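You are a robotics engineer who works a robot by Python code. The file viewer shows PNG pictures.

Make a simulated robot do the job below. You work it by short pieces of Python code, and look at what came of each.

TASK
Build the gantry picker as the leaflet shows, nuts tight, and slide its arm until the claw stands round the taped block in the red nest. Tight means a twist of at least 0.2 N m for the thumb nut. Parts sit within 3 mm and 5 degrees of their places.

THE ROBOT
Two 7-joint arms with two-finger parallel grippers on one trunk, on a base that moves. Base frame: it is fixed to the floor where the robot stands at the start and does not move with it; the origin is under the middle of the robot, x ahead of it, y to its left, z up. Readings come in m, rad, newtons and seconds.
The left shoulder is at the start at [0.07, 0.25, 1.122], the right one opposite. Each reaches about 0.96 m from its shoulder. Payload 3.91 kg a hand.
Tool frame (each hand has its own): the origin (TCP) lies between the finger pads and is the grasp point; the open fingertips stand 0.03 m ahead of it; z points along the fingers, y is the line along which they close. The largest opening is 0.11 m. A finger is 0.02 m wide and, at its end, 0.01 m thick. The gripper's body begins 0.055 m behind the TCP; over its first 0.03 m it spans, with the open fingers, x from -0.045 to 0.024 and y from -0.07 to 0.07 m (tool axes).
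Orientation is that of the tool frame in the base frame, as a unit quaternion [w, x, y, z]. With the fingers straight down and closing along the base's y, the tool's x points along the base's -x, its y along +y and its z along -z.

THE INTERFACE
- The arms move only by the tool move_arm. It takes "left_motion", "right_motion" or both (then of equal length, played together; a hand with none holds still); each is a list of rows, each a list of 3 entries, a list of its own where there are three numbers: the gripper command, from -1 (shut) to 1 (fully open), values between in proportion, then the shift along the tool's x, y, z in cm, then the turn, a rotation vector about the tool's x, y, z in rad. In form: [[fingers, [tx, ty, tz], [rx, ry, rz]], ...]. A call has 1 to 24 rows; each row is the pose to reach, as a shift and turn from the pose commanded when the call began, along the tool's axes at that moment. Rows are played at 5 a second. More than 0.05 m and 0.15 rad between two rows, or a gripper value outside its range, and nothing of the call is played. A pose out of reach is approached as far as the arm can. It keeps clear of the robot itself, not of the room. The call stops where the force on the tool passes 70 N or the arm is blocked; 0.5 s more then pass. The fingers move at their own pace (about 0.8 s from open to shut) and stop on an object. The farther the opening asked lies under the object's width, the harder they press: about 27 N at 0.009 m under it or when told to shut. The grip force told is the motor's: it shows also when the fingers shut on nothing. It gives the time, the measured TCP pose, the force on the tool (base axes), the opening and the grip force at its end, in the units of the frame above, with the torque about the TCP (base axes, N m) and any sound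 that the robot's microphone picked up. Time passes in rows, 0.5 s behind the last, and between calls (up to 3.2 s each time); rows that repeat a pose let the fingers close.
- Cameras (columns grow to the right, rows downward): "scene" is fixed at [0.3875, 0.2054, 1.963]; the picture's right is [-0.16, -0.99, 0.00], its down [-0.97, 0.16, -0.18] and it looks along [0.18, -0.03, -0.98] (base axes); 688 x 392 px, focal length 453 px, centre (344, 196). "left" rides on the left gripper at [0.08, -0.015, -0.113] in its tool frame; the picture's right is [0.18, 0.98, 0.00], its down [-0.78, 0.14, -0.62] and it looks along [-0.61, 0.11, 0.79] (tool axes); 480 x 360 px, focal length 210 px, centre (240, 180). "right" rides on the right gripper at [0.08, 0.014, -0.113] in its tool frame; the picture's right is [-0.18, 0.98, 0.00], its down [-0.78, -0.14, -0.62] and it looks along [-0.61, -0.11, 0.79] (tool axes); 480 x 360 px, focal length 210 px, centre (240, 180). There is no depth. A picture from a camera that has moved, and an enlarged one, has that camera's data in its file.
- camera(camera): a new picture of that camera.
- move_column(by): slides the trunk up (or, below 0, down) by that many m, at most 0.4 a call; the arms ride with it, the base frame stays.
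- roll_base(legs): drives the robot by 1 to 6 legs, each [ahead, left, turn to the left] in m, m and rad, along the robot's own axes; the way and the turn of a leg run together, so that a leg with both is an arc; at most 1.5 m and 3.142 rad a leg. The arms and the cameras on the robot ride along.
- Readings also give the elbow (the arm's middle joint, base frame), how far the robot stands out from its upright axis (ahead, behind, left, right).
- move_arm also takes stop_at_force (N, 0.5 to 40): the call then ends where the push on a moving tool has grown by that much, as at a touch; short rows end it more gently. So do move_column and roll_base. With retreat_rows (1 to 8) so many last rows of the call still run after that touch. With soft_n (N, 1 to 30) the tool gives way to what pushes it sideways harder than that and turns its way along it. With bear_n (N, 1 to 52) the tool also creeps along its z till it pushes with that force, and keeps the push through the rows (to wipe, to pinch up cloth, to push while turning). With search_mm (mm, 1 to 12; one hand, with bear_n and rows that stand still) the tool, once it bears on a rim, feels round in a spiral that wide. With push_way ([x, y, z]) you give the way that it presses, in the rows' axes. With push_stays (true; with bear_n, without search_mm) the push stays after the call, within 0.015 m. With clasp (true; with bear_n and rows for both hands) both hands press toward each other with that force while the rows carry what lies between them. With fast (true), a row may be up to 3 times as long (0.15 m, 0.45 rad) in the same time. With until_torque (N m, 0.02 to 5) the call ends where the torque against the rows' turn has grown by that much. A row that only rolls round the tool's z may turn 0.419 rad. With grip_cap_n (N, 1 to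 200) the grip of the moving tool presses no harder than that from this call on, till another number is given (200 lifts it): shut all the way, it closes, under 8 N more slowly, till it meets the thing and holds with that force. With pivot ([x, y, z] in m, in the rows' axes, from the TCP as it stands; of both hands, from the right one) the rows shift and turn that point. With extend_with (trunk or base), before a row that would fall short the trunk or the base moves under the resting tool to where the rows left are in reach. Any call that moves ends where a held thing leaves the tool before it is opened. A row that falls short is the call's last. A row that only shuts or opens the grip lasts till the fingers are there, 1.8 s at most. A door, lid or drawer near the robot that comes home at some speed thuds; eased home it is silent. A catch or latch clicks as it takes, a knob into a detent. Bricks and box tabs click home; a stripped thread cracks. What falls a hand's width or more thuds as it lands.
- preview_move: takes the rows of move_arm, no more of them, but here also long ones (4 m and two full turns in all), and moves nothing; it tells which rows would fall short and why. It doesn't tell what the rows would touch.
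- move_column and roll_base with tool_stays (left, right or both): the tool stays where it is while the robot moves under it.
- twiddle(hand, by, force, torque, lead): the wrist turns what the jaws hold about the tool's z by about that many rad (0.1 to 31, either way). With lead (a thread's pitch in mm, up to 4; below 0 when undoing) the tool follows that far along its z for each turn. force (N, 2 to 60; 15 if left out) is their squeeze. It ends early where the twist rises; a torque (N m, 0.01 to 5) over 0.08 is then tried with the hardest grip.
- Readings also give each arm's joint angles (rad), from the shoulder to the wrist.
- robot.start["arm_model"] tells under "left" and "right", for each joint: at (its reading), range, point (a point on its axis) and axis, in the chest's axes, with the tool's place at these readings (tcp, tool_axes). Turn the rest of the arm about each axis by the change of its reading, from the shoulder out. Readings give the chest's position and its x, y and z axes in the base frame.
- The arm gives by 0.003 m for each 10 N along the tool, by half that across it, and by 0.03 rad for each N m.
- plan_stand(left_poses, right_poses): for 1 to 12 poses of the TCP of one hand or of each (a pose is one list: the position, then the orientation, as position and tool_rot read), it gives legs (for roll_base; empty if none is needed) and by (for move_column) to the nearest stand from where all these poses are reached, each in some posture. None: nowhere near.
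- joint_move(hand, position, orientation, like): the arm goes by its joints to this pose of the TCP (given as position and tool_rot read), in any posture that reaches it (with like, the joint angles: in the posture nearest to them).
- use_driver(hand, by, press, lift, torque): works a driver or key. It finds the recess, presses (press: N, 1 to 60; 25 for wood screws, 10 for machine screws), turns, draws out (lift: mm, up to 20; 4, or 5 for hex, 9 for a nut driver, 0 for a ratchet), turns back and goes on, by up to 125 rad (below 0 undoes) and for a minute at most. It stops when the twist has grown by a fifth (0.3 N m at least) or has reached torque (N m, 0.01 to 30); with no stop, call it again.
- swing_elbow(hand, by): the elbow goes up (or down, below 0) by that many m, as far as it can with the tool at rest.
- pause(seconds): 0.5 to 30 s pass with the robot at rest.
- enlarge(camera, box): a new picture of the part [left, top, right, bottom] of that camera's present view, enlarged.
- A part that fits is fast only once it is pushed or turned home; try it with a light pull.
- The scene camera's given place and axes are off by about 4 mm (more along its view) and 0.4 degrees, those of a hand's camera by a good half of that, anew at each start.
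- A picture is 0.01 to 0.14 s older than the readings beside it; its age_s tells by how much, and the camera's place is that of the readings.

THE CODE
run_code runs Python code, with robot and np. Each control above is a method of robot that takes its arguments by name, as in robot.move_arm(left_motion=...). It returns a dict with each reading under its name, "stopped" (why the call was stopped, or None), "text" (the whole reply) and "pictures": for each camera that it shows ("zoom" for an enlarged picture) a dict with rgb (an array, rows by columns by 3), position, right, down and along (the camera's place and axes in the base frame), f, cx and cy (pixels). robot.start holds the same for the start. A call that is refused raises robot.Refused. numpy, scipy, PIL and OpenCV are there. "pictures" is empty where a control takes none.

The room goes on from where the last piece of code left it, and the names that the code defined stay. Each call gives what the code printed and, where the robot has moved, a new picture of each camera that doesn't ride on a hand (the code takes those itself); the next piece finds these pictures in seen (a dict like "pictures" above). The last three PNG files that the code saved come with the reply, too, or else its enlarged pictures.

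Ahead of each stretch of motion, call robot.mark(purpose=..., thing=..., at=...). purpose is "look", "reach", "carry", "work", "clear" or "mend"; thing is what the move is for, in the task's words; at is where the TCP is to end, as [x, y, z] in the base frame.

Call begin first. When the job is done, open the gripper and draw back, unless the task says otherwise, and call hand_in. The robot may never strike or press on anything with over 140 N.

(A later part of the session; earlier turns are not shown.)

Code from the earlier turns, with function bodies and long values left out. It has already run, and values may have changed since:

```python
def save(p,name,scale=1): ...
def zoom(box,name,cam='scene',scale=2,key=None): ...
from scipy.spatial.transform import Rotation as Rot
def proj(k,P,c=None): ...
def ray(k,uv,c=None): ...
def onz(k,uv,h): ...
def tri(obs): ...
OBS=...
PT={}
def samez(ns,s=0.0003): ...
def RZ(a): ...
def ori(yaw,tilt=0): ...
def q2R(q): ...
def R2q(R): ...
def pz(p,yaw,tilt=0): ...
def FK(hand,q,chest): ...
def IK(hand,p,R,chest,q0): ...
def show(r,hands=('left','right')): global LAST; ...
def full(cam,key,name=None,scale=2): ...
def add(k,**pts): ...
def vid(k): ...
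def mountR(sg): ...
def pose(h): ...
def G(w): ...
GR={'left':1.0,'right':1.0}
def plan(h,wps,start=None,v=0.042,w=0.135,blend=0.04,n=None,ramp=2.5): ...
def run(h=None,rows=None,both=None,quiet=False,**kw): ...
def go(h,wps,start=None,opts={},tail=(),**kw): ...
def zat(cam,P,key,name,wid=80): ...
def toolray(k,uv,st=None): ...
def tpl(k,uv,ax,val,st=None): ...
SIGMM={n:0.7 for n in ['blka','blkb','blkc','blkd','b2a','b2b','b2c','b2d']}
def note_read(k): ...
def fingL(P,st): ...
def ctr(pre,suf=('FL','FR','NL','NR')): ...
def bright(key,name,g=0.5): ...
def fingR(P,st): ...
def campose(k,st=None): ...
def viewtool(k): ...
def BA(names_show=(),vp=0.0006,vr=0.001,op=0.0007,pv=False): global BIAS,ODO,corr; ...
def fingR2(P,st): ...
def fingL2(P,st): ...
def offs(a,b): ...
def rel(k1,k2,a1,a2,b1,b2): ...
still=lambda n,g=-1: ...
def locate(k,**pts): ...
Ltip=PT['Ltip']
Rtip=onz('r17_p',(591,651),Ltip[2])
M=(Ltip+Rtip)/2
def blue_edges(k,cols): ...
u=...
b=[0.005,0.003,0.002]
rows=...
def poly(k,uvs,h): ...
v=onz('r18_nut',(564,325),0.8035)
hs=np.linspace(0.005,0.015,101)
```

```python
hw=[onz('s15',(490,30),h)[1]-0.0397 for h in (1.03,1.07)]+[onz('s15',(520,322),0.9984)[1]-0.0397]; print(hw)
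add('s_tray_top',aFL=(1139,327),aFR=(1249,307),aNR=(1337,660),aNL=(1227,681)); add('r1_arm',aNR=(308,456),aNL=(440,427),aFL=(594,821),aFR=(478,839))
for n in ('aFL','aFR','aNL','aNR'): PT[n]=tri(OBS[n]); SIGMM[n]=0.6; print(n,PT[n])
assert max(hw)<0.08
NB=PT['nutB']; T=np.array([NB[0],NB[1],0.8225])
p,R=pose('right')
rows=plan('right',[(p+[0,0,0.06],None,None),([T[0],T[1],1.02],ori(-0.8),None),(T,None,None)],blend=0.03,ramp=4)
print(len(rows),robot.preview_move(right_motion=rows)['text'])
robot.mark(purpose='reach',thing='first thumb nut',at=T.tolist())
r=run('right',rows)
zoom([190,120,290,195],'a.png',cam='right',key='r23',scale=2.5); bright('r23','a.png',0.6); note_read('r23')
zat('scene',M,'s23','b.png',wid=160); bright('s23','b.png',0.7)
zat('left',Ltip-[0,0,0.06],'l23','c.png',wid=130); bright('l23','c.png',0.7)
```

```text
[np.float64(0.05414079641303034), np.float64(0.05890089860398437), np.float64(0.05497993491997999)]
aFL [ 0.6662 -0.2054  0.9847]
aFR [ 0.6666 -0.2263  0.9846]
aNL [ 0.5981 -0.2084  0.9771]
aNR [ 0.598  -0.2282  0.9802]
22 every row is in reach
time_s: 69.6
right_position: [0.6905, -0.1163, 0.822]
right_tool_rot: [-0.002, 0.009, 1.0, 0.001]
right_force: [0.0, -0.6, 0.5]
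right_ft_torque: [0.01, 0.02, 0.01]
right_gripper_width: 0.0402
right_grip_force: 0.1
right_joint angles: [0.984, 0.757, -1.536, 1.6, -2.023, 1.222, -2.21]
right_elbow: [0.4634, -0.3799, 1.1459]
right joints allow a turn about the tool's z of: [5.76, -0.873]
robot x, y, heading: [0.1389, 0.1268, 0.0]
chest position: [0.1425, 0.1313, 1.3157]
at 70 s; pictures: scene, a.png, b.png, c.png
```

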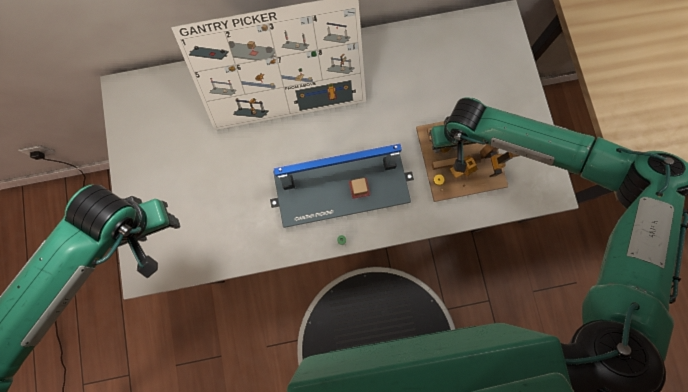

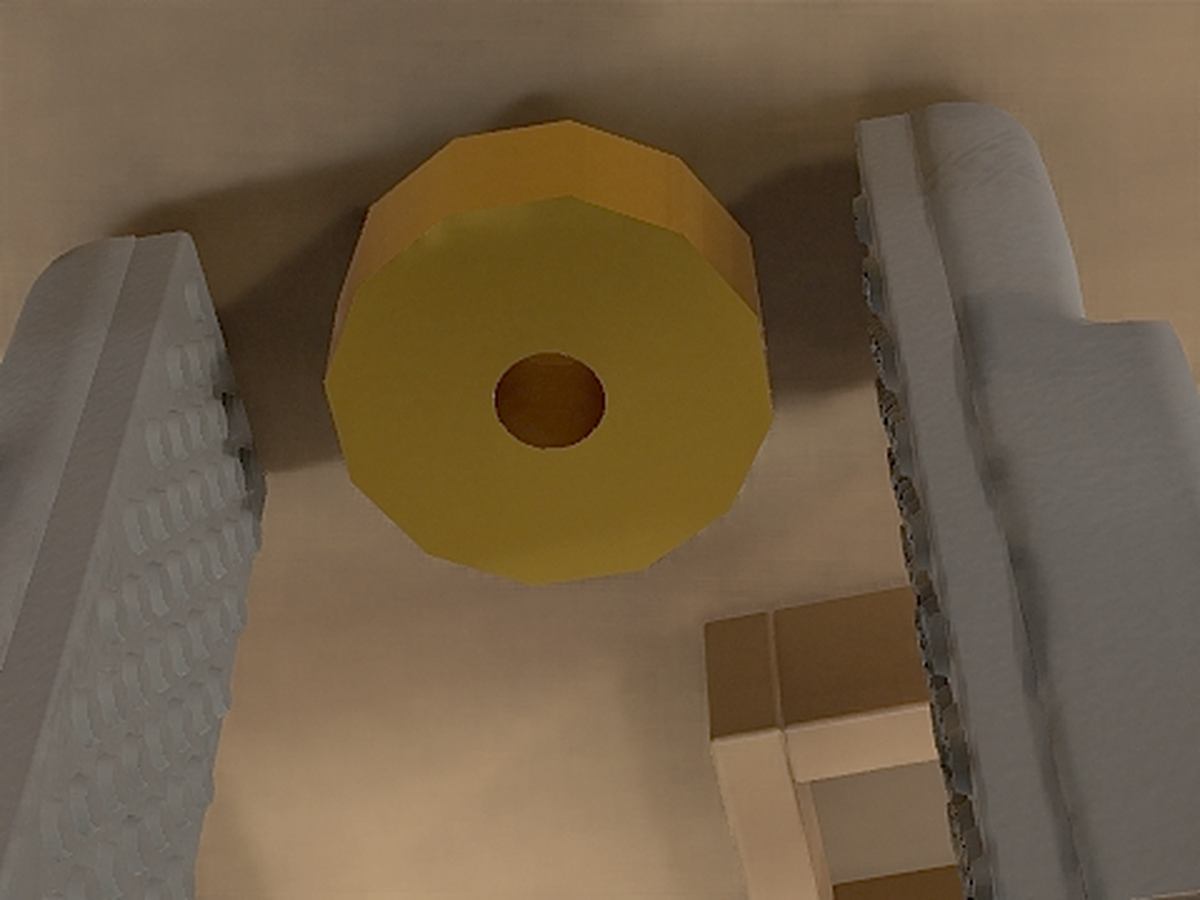

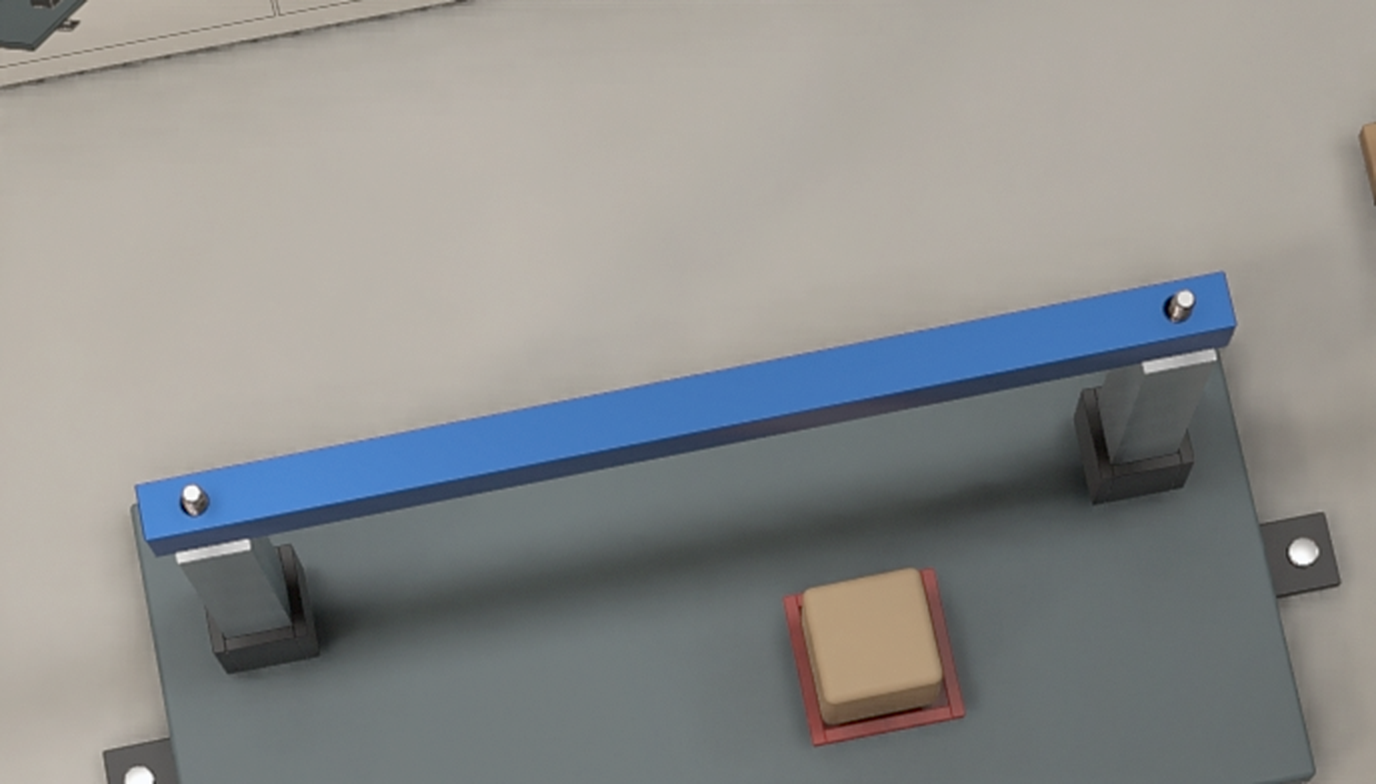

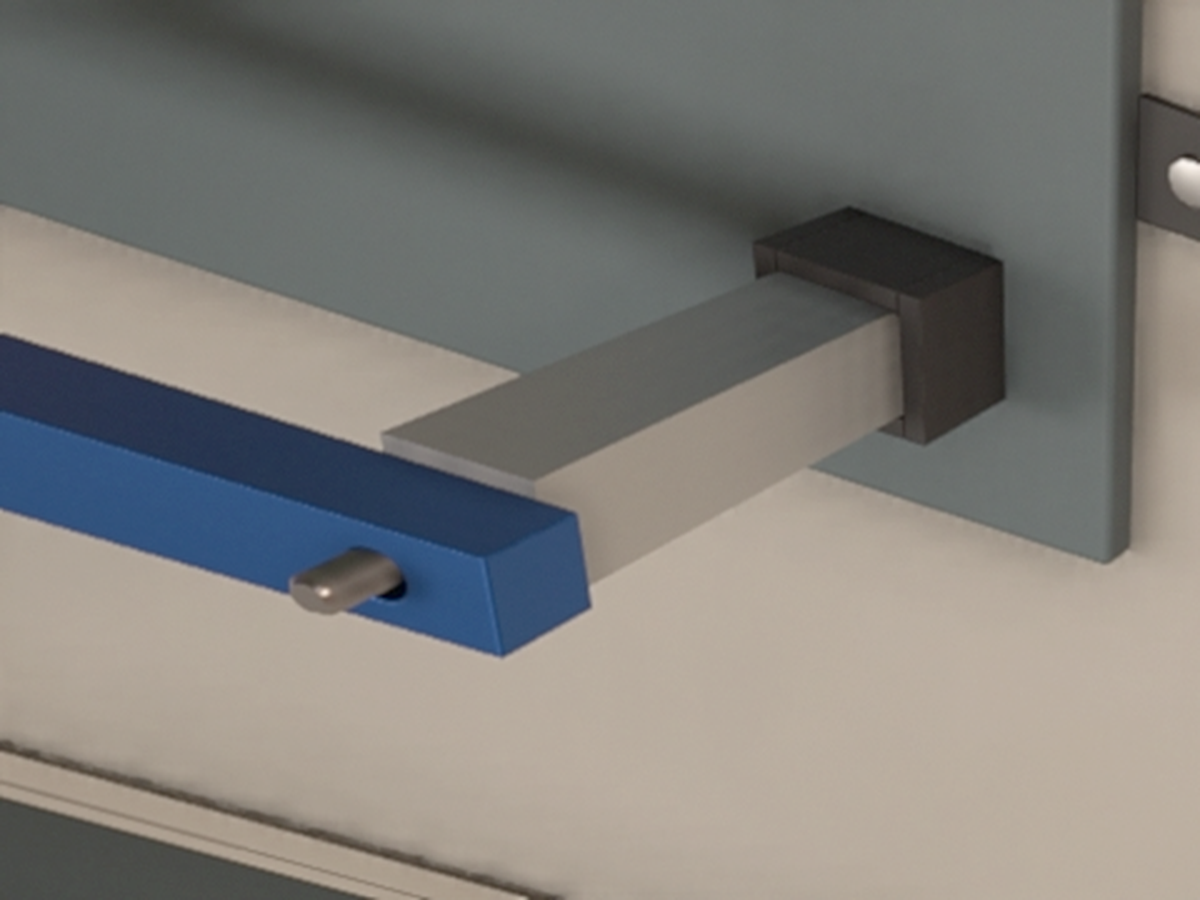

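```python
def nut_in_tool(k,uvs,zs=None):
    def at(h):
        P=np.array([tpl(k,uv,2,h) for uv in uvs]); c=P.mean(0); d=P-c; return c,np.linalg.norm(d,axis=1).mean(),np.degrees(np.angle(np.exp(12j*np.arctan2(d[:,1],d[:,0])).sum())/12)
    hs=np.linspace(0.005,0.035,301); h=hs[np.argmin([abs(at(h)[1]-0.01356) for h in hs])]
    return at(h), (at(zs) if zs else None)
p,R=viewtool('r23'); zs=(p[2]+0.822)/2-0.8035
a,b=nut_in_tool('r23',[(567,194),(683,232),(758,317),(773,418),(732,508),(648,568),(538,585),(428,556),(350,481),(323,380),(359,279),(450,210)],zs); print(a,b,p,R)
c=(a[0]+b[0])/2*100; assert np.abs(c[:2]).max()<0.3
locate('l23',sLNR=(752,243),sLNL=(920,299),sLFL=(924,445),sLNRb=(849,206),sLNLb=(1004,263))
Ltip=tri(dict(l23=(311,599),s23=(191,493))); Rtip=onz('s23',(1185,298),Ltip[2]); print(Ltip,Rtip)
w=Rot.from_matrix(pose('right')[1].T@ori(-0.8)).as_rotvec().tolist(); print(w)
r=run('right',[[G(0.035),[c[0],c[1],0],w],[-1,[c[0],c[1],0],w]])
assert 0.023<r['right_gripper_width']<0.028
p,R=pose('right'); T=np.array([Ltip[0],Ltip[1],0.9507+0.0345+0.005])
robot.mark(purpose='carry',thing='first thumb nut',at=[float(T[0]),float(T[1]),0.984])
r=go('right',[([p[0],p[1],1.0],None,None),([0.68,-0.02,1.025],None,None),([T[0],T[1],1.025],ori(45),None),(T,None,None)],blend=0.04,ramp=4)
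zoom([190,120,290,195],'a.png',cam='right',key='r24',scale=2.5); bright('r24','a.png',0.6); note_read('r24')
zat('left',Ltip,'l24','b.png'); bright('l24','b.png',0.7); note_read('l24')
zat('scene',Ltip,'s24','c.png',wid=115); bright('s24','c.png',0.7)
```

```text
(array([0.0006, 0.0006, 0.0184]), np.float64(0.013555892791202803), np.float64(14.973238875701448)) (array([0.0005, 0.0006, 0.0186]), np.float64(0.013577546864360539), np.float64(14.973238875701442)) [ 0.69   -0.1139  0.8222] [[-0.9999  0.0165 -0.002 ]
 [ 0.0165  0.9999  0.0021]
 [ 0.0021  0.002  -1.    ]]
l23 [-0.66  0.32 -0.27  0.14  0.45 -0.05] [ 0.8 -0.5 -0.7  0.9  0.4  1.5  0.2 -0.1 -0.4 -2.1]
[0.664  0.3099 0.9508] [0.6724 0.0396 0.9508]
[0.001971944410688486, -0.004013698528179948, -0.004036873280091713]
time_s: 70.3
right_position: [0.6892, -0.1165, 0.8231]
right_tool_rot: [0.003, 0.004, 1.0, -0.001]
right_force: [0.9, -0.3, 0.3]
right_ft_torque: [0.02, -0.02, 0.0]
right_gripper_width: 0.025
right_grip_force: 26.7
right_joint angles: [0.983, 0.761, -1.538, 1.606, -2.033, 1.218, -2.21]
right_elbow: [0.4638, -0.3821, 1.1506]
right joints allow a turn about the tool's z of: [5.76, -0.873]
robot x, y, heading: [0.1389, 0.1269, 0.0]
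chest position: [0.1425, 0.1312, 1.3157]
time_s: 74.6
right_position: [0.6659, 0.31, 0.9913]
right_tool_rot: [-0.002, -0.383, 0.924, 0.003]
right_force: [0.6, 0.4, -0.2]
right_ft_torque: [0.02, -0.03, 0.03]
right_gripper_width: 0.025
right_grip_force: 26.9
right_joint angles: [1.276, -0.106, -1.559, 1.309, -1.864, 1.531, -2.508]
right_elbow: [0.587, -0.0553, 1.2023]
right joints allow a turn about the tool's z of: [5.236, -0.524]
robot x, y, heading: [0.1389, 0.1268, 0.0]
chest position: [0.1437, 0.1341, 1.3164]
at 75 s; pictures: scene, a.png, b.png, c.png
```

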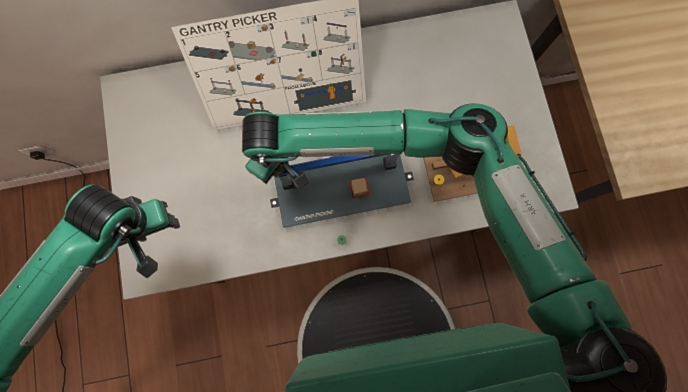

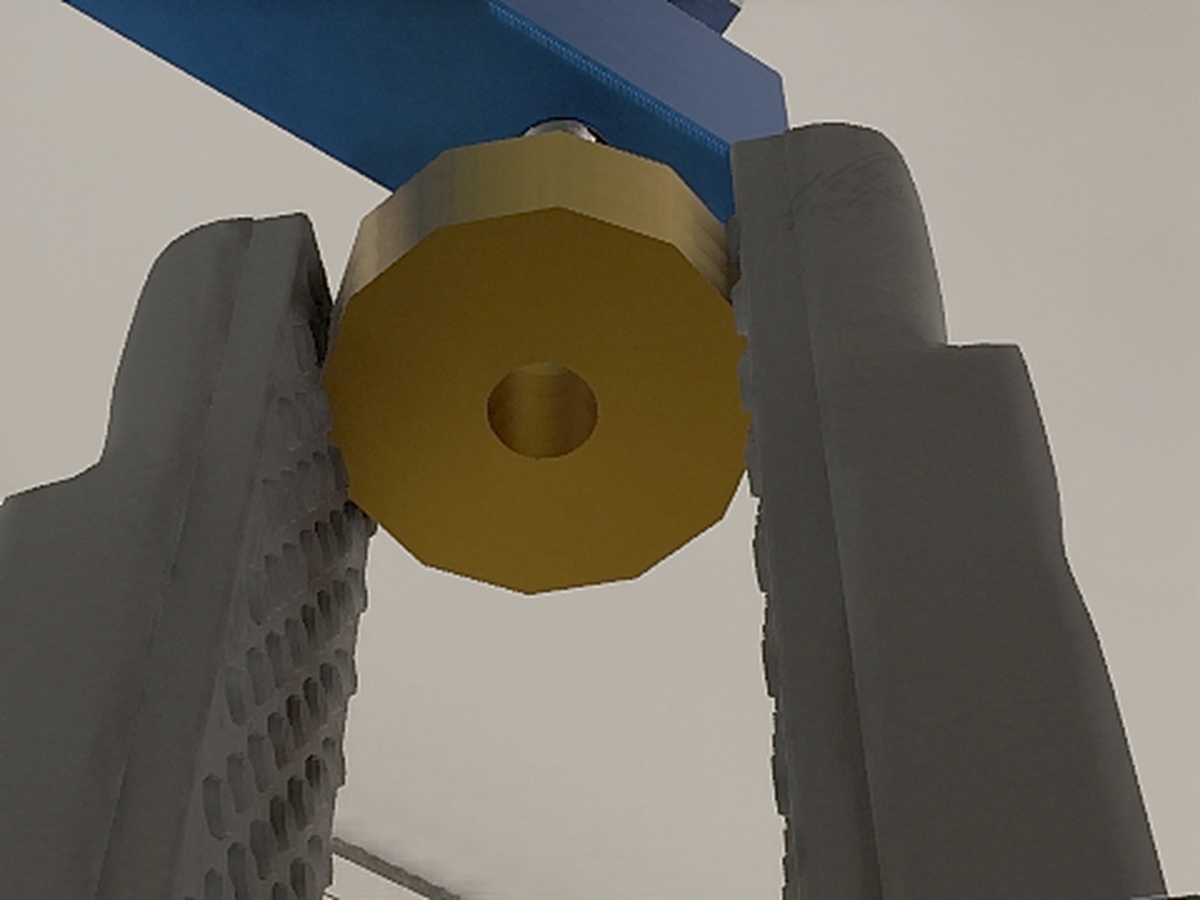

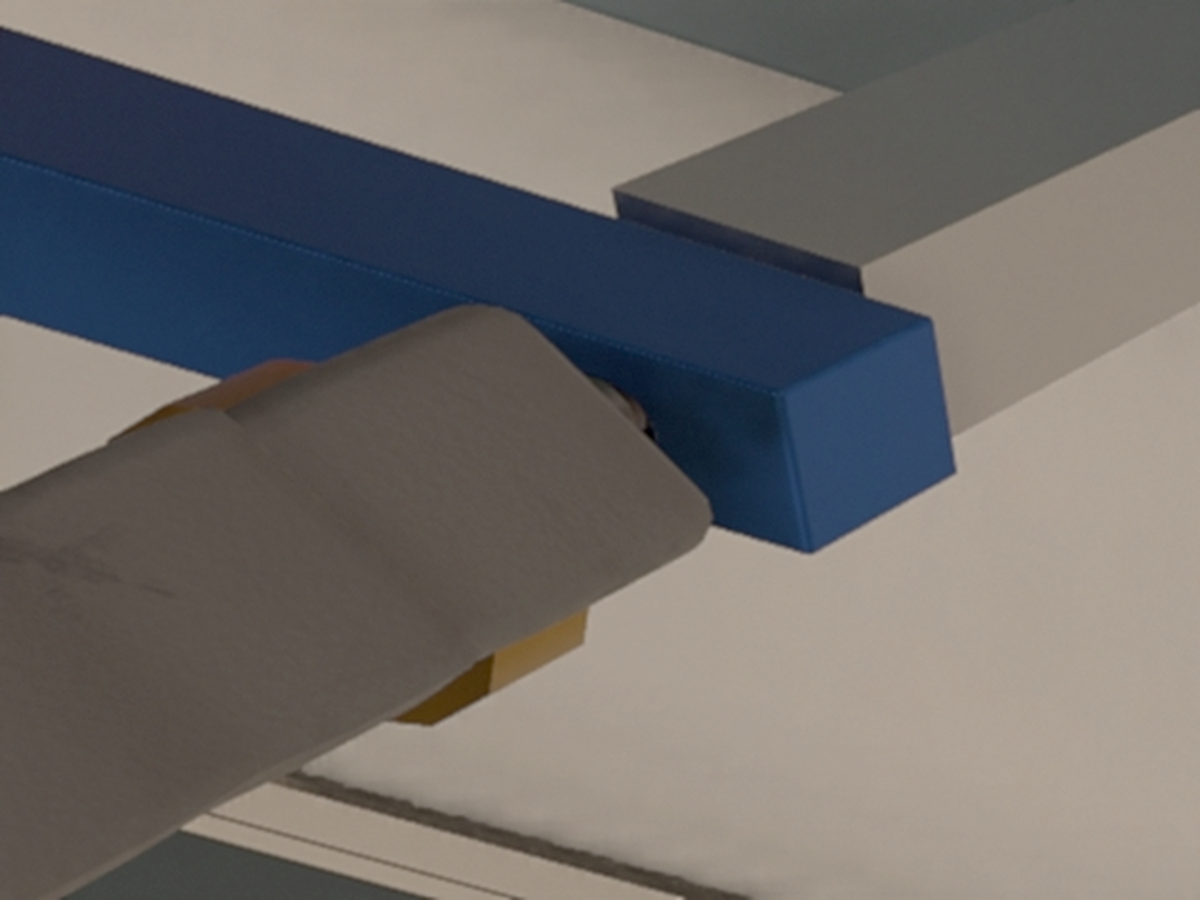

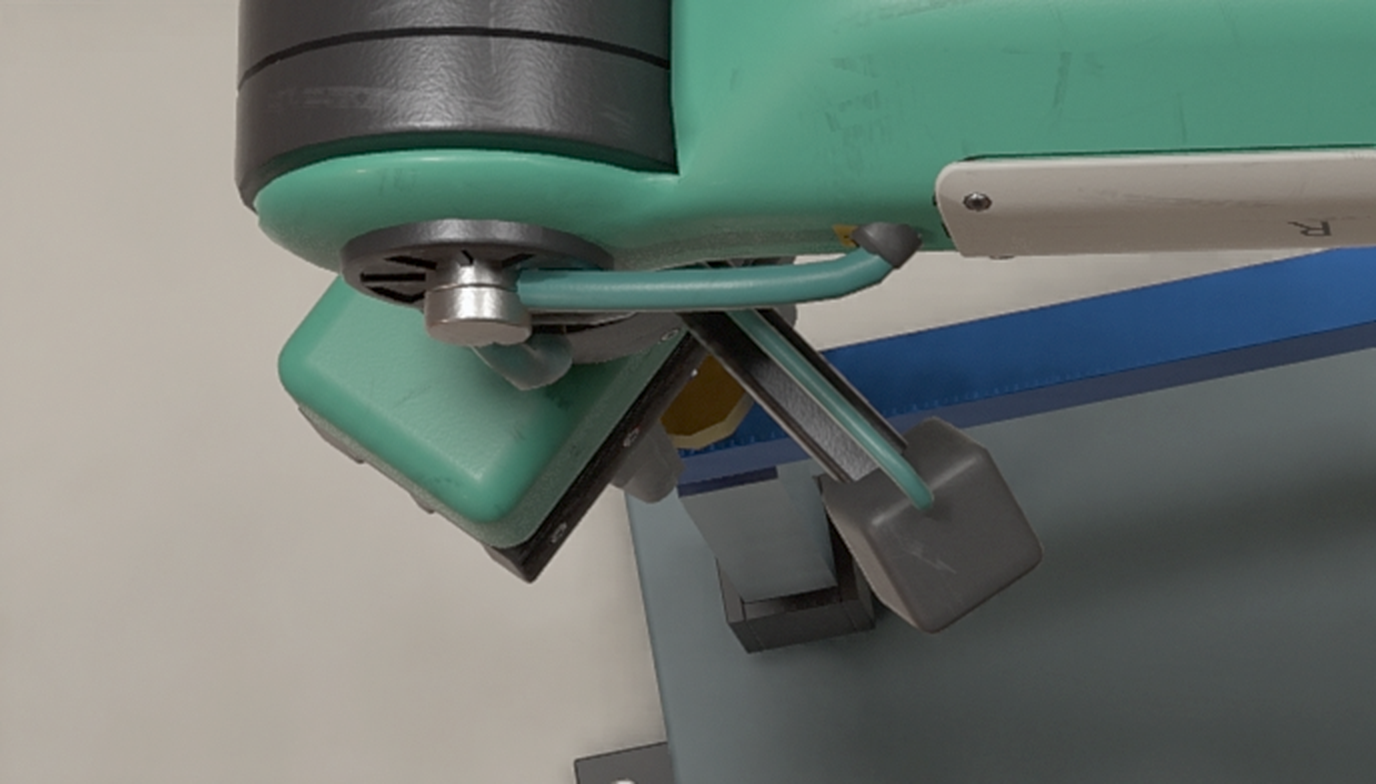

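```python
zoom([190,65,290,140],'a.png',cam='right',key='r24_p',scale=2.5); bright('r24_p','a.png',0.5)
for n in ('sLNR','sLNL','sLFR','sLNRb','sLNLb','LNR','LNL'): print(n,proj('r24_p',PT[n]))
print(tpl('r24',(542.5,410.5),2,0.0187))
```

```text
sLNR [515.1214 134.6115]
sLNL [742.5965 295.2638]
sLFR [373.9903 376.2855]
sLNRb [520.108   70.7687]
sLNLb [728.4166 221.1192]
LNR [506.1132 517.9553]
LNL [732.7071 663.9484]
[-0.0002 -0.      0.0187]
at 75 s; pictures: a.png
```

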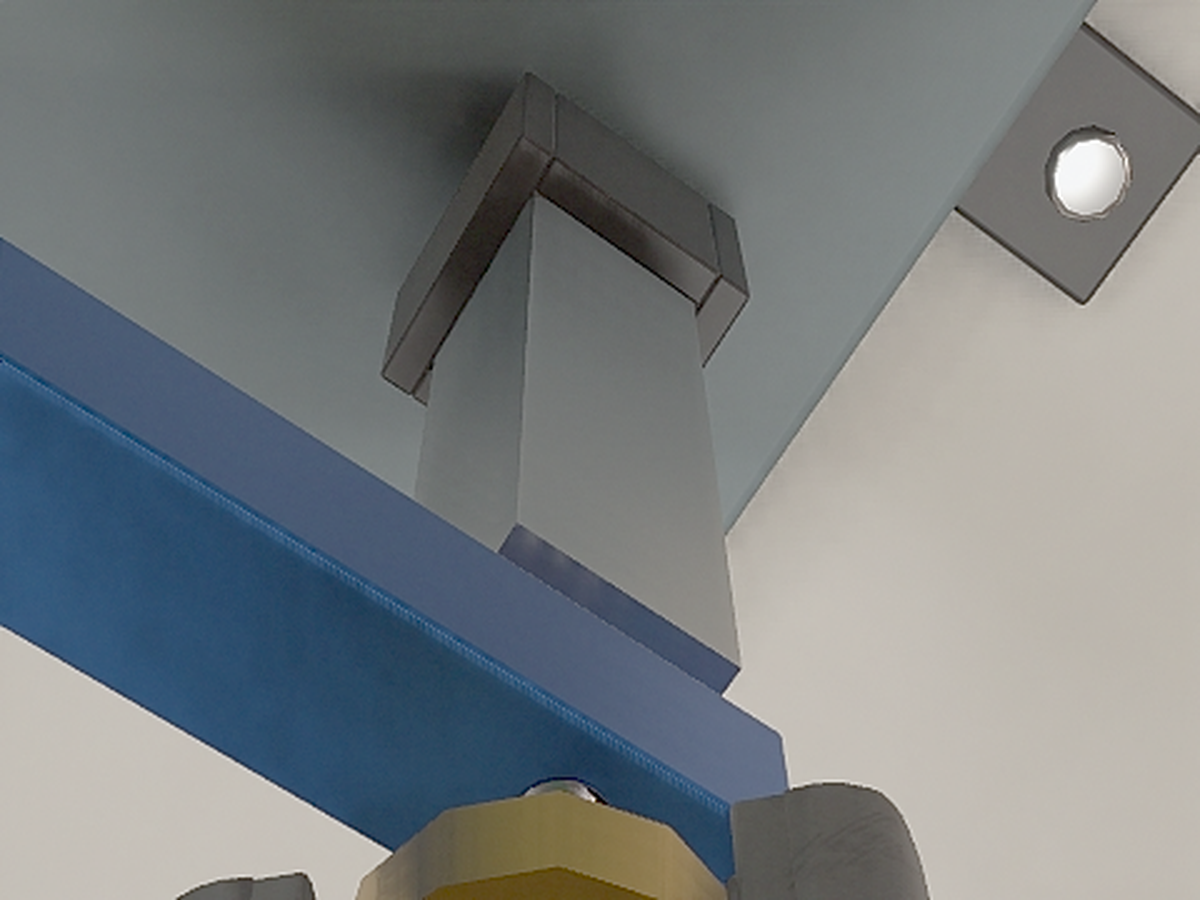

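```python
p,R=locate('r24_p',sLNR=(521,136),sLNL=(750,297),sLFR=(381,375),sLNRb=(527,71),sLNLb=(734,220),LNR=(517,523),LNL=(741,669)); print(p,R)
nb=np.array([-0.0002,0,0.0345]); print('nut bottom',p+R@nb,'tip',PT['Ltip'])
Rt=ori(45); w=Rot.from_matrix(R.T@Rt).as_rotvec()*0.8
def row_to(P): return [-1,(R.T@(P-Rt@nb-p)*100).tolist(),w.tolist()]
rows=[row_to(PT['Ltip']+[0,0,dz]) for dz in (0.004,0.002,0.001,0.0,-0.001,-0.002,-0.003,-0.004,-0.005,-0.006,-0.007,-0.008)]
print(rows[0])
r=run('right',rows,stop_at_force=3)
zoom([190,100,310,190],'a.png',cam='right',key='r25',scale=2.5); bright('r25','a.png',0.6); print(viewtool('r25'))
zat('left',Ltip,'l25','b.png'); bright('l25','b.png',0.7)
```

```text
r24_p [ 0.07 -0.79 -0.53  0.71 -1.23  0.16] [ 1.  -0.4 -0.5 -0.6 -0.7  2.4 -0.6  0.1  0.8  1.7 -1.3 -1.1  1.2 -1.1]
[0.6654 0.3096 0.9894] [[-0.7076 -0.7066 -0.0052]
 [-0.7066  0.7075  0.0065]
 [-0.0009  0.0083 -1.    ]]
nut bottom [0.6654 0.31   0.9549] tip [0.664  0.3096 0.9507]
[-1, [0.11861551446549061, 0.09874478765714953, 0.01997377574829448], [0.006609461586228341, 0.0007023171390834034, -0.0005208073547306817]]
time_s: 77.7
right_position: [0.6639, 0.3097, 0.9787]
right_tool_rot: [-0.002, -0.383, 0.924, -0.003]
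right_force: [1.0, 0.2, 1.0]
right_ft_torque: [0.0, 0.0, 0.01]
right_gripper_width: 0.025
right_grip_force: 27.0
right_joint angles: [1.265, -0.115, -1.578, 1.297, -1.876, 1.52, -2.505]
right_elbow: [0.5836, -0.0525, 1.1967]
right joints allow a turn about the tool's z of: [5.236, -0.524]
robot x, y, heading: [0.1389, 0.1268, 0.0]
chest position: [0.1437, 0.1339, 1.3164]
stopped in row 12 (right hand): the force on the tool changed by as much as was asked; the commanded pose now lies on the row's line, as far along as the tool got
(array([0.664 , 0.3099, 0.9783]), array([[-0.7081, -0.7061,  0.0017],
       [-0.7061,  0.7081, -0.0063],
       [ 0.0032, -0.0057, -1.    ]]))
at 78 s; pictures: scene, a.png, b.png
```

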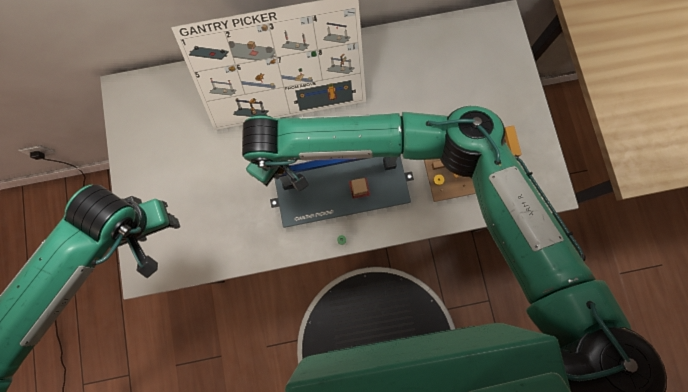

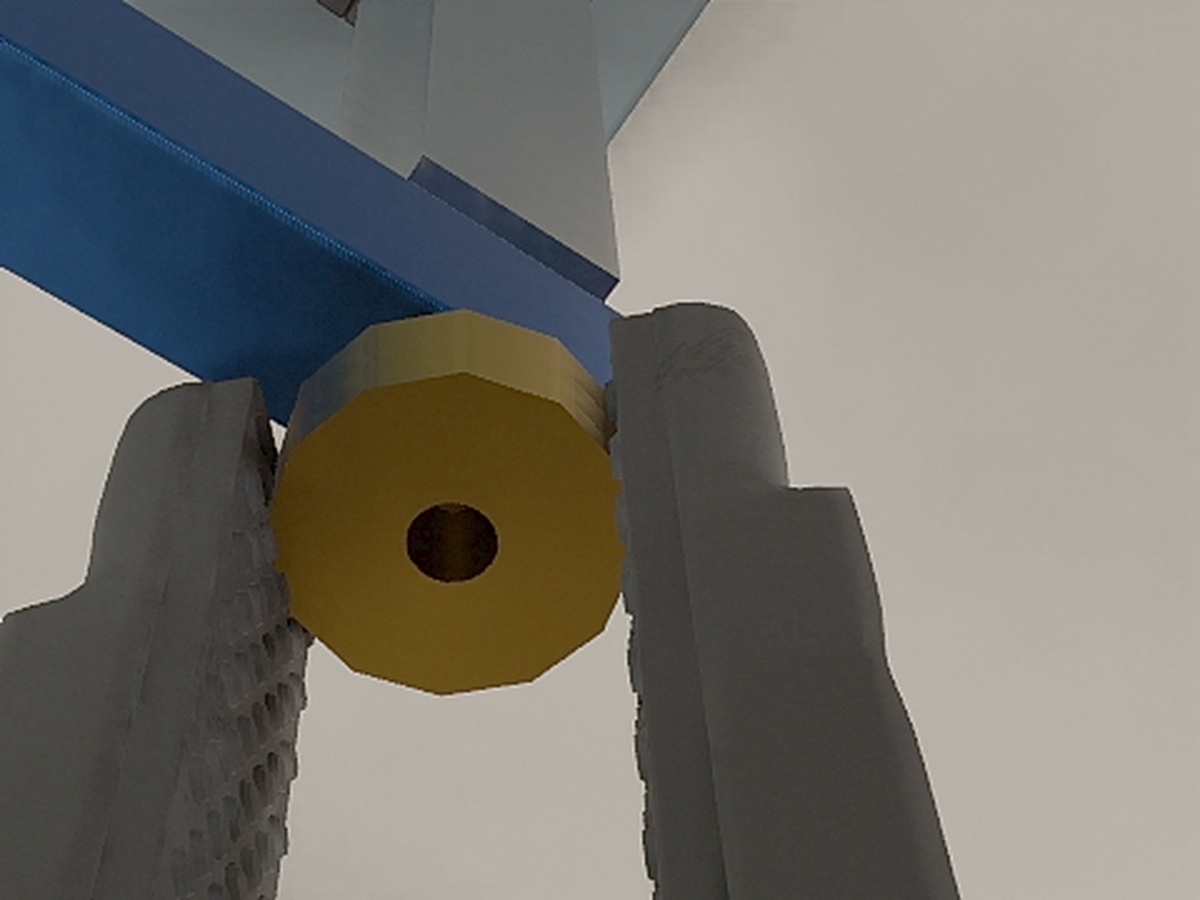

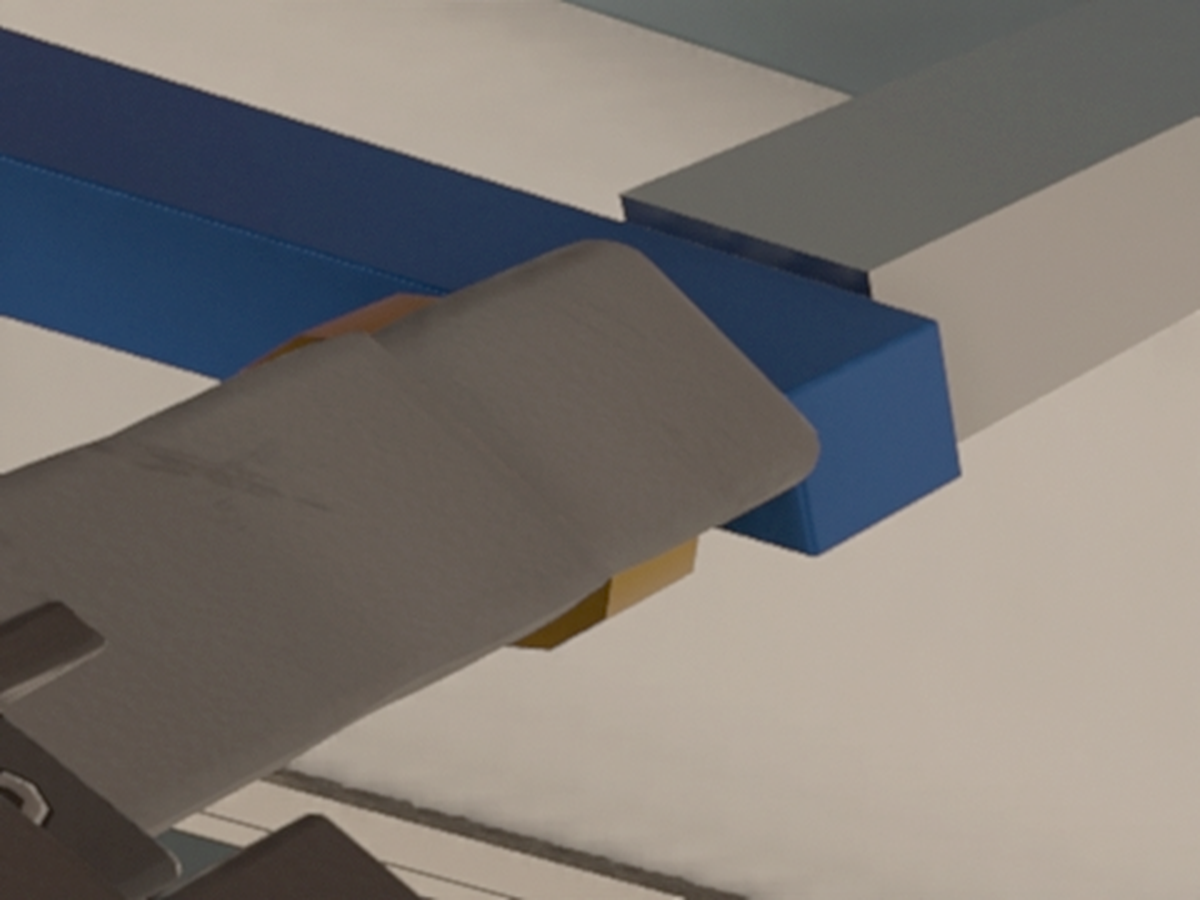

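```python
robot.mark(purpose='work',thing='first thumb nut',at=[0.664,0.31,0.9745])
rows=[[-1,[0,0,0],[0,0,float(a)]] for a in np.cumsum([0.15,0.3]+[0.38]*10+[0.3,0.15])]
r=run('right',rows,bear_n=3,until_torque=0.15)
zoom([180,100,300,190],'a.png',cam='right',key='r26',scale=2.5); bright('r26','a.png',0.6); print(viewtool('r26'))
zat('left',Ltip,'l26','b.png'); bright('l26','b.png',0.7)
```

```text
time_s: 81.2
right_position: [0.6647, 0.3107, 0.9779]
right_tool_rot: [0.003, 0.925, -0.379, 0.0]
right_force: [-0.9, -0.6, 3.1]
right_ft_torque: [0.01, -0.08, 0.03]
right_gripper_width: 0.0243
right_grip_force: 27.1
right_joint angles: [0.922, -0.19, -1.133, 1.292, -2.372, 1.836, 2.0]
right_elbow: [0.5279, -0.0272, 1.0873]
right joints allow a turn about the tool's z of: [1.047, -5.236]
robot x, y, heading: [0.1389, 0.1269, 0.0]
chest position: [0.1437, 0.1336, 1.3148]
(array([0.6646, 0.3109, 0.9775]), array([[ 0.7126, -0.7016, -0.0023],
       [-0.7016, -0.7126, -0.0032],
       [ 0.0006,  0.0039, -1.    ]]))
at 81 s; pictures: scene, a.png, b.png
```

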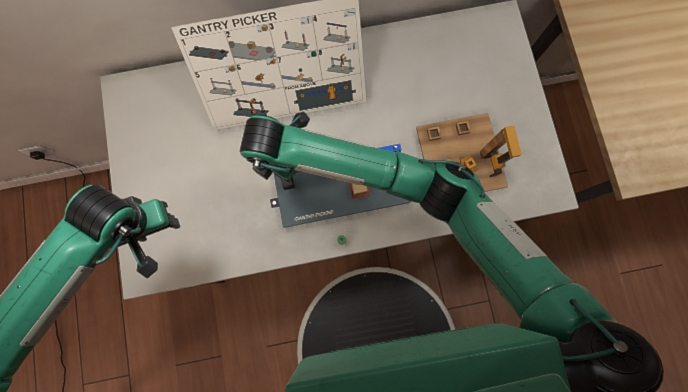

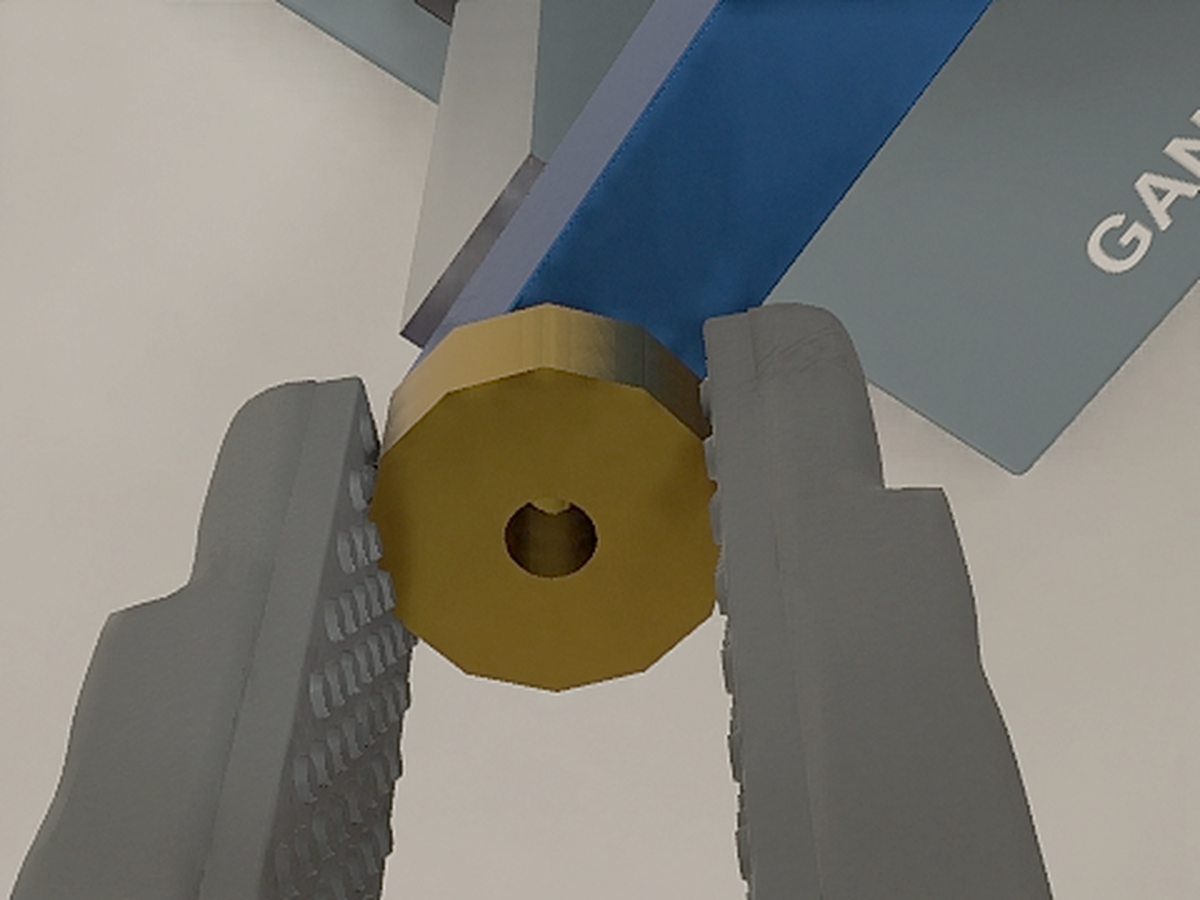

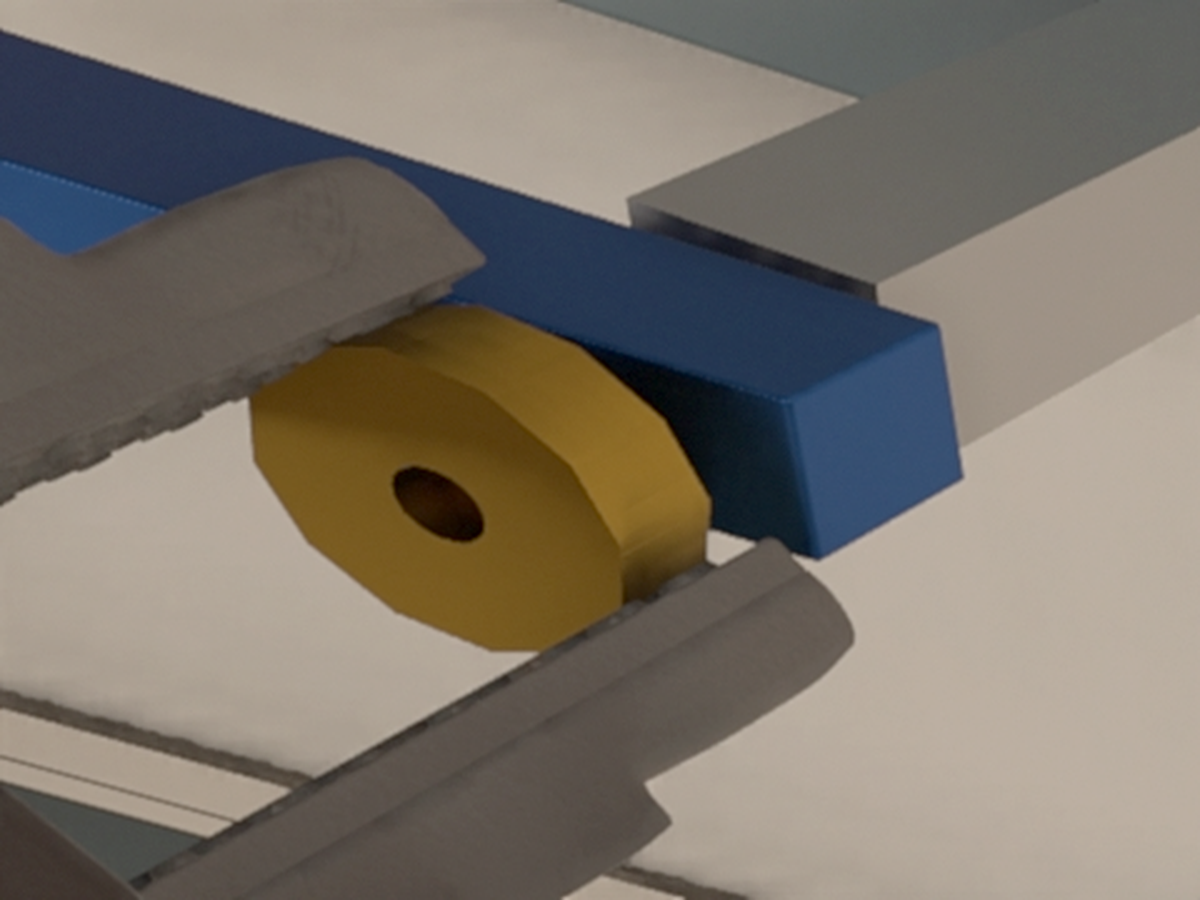

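```python
r=robot.twiddle(hand='right',by=31,force=15,torque=0.3,lead=1.0); show(r,('right',))
GR['right']=G(r['right_gripper_width'])
zoom([180,100,300,190],'a.png',cam='right',key='r27',scale=2.5); bright('r27','a.png',0.6); print(viewtool('r27'))
zat('left',Ltip,'l27','b.png'); bright('l27','b.png',0.7)
```

```text
time_s: 141.2
right_position: [0.6652, 0.3107, 0.9738]
right_tool_rot: [0.002, 0.868, 0.496, -0.001]
right_force: [0.3, -0.6, 0.4]
right_mean force: [-0.39, -0.27, -0.15]
right_ft_torque: [0.02, 0.01, 0.01]
right_gripper_width: 0.0382
right_grip_force: 0.0
right_joint angles: [1.391, -0.127, -1.751, 1.293, -1.707, 1.374, 0.414]
right_elbow: [0.5983, -0.0497, 1.241]
robot x, y, heading: [0.1389, 0.1269, 0.0]
chest position: [0.1432, 0.1325, 1.3155]
fingers rolled: 21.153
strokes: 10
stopped: the twist at the wrist rose to the torque asked for
(array([0.665 , 0.3107, 0.9728]), array([[ 0.5084,  0.8611,  0.001 ],
       [ 0.8611, -0.5084, -0.005 ],
       [-0.0038,  0.0034, -1.    ]]))
at 141 s; pictures: scene, a.png, b.png
```

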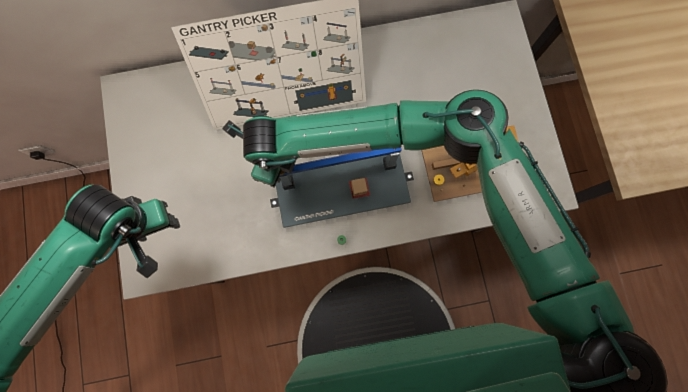

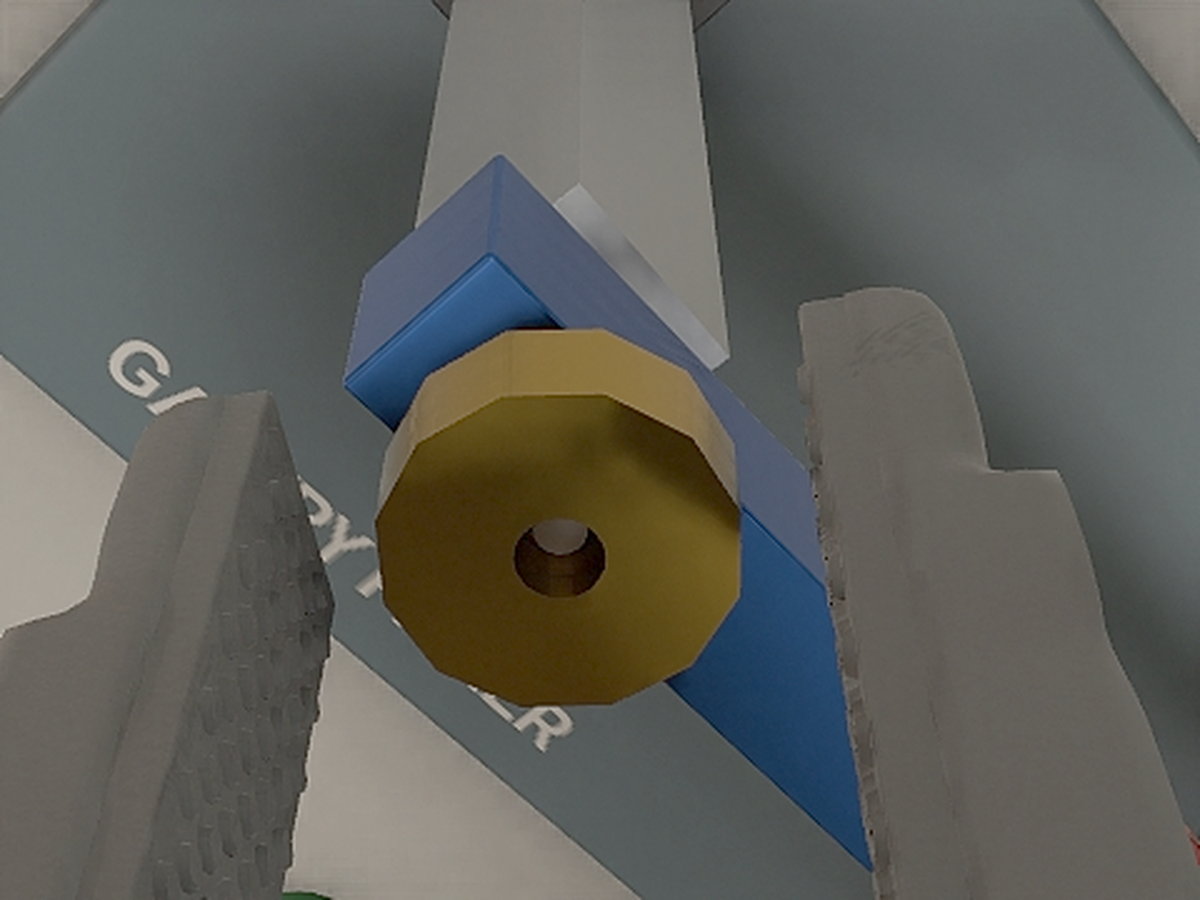

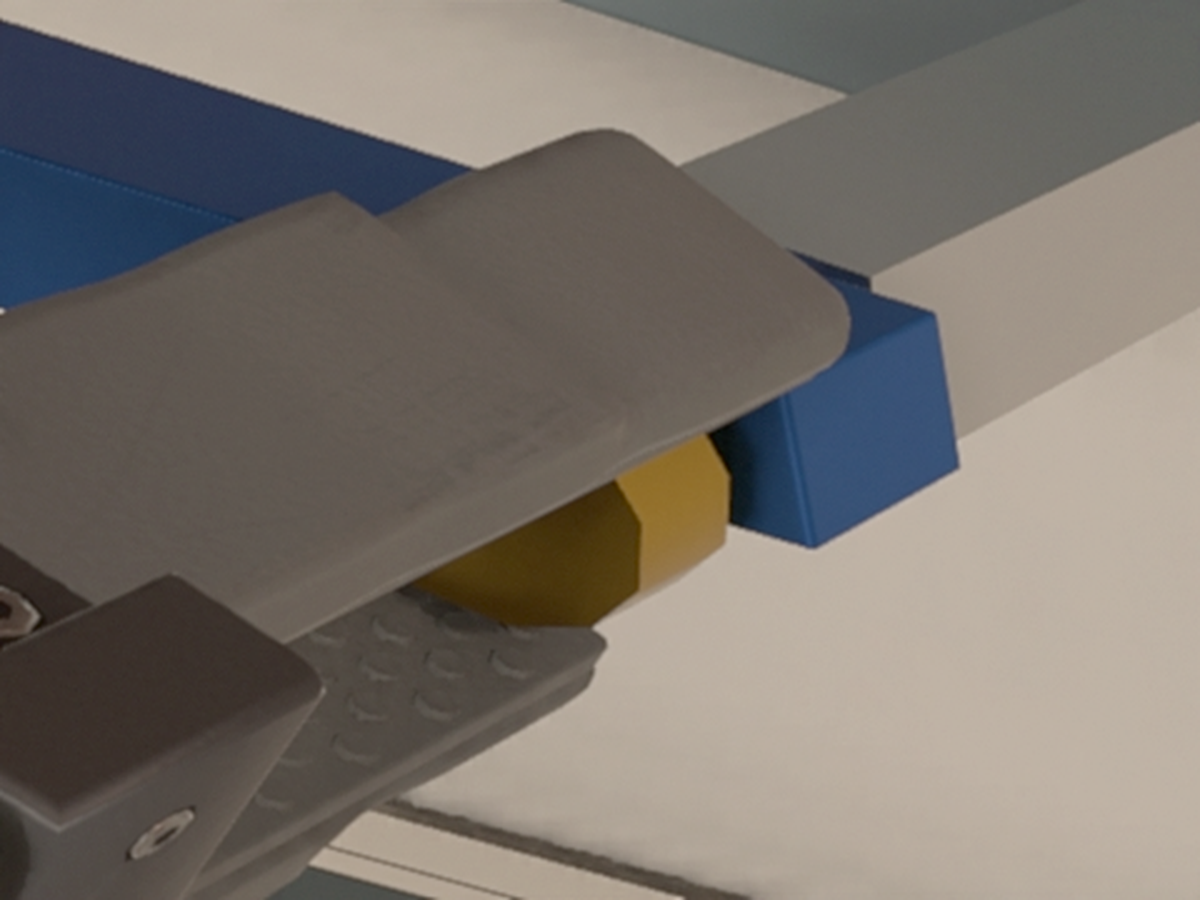

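```python
a,_=nut_in_tool('r27',[(508,396),(606,395),(693,440),(742,514),(740,597),(690,668),(612,705),(519,706),(438,670),(384,602),(376,520),(419,444)]); print('nut top z',0.9733-a[0][2],a)
NA=PT['nutA']; T=np.array([NA[0],NA[1],0.8225]); p,R=pose('right')
rows=plan('right',[(p+[0,0,0.055],ori(-110),G(0.039)),([T[0],T[1],1.01],ori(-8),None),([T[0],T[1],0.88],ori(16.9),None),(T,None,None)],blend=0.03,ramp=4,w=0.14)
print(len(rows),robot.preview_move(right_motion=rows)['text'])
robot.mark(purpose='reach',thing='second thumb nut',at=T.tolist())
r=run('right',rows)
zoom([190,120,290,195],'a.png',cam='right',key='r28',scale=2.5); bright('r28','a.png',0.6); note_read('r28')
zat('scene',M,'s28','b.png',wid=160); bright('s28','b.png',0.7)
full('right','r28f','c.png')
```

```text
nut top z 0.9544 (array([-0.0019,  0.0003,  0.0189]), np.float64(0.01356000330986238), np.float64(-5.963671752051859))
23 every row is in reach
time_s: 146.1
right_position: [0.606, -0.081, 0.8206]
right_tool_rot: [0.002, -0.146, 0.989, 0.0]
right_force: [0.6, -0.7, -0.1]
right_ft_torque: [0.04, 0.01, 0.0]
right_gripper_width: 0.0382
right_grip_force: 0.1
right_joint angles: [1.292, 0.728, -2.068, 1.845, -2.03, 0.997, -2.121]
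right_elbow: [0.5053, -0.3698, 1.2184]
right joints allow a turn about the tool's z of: [5.934, -1.047]
robot x, y, heading: [0.1389, 0.1268, 0.0]
chest position: [0.1428, 0.1307, 1.3139]
at 146 s; pictures: scene, a.png, b.png, c.png
```

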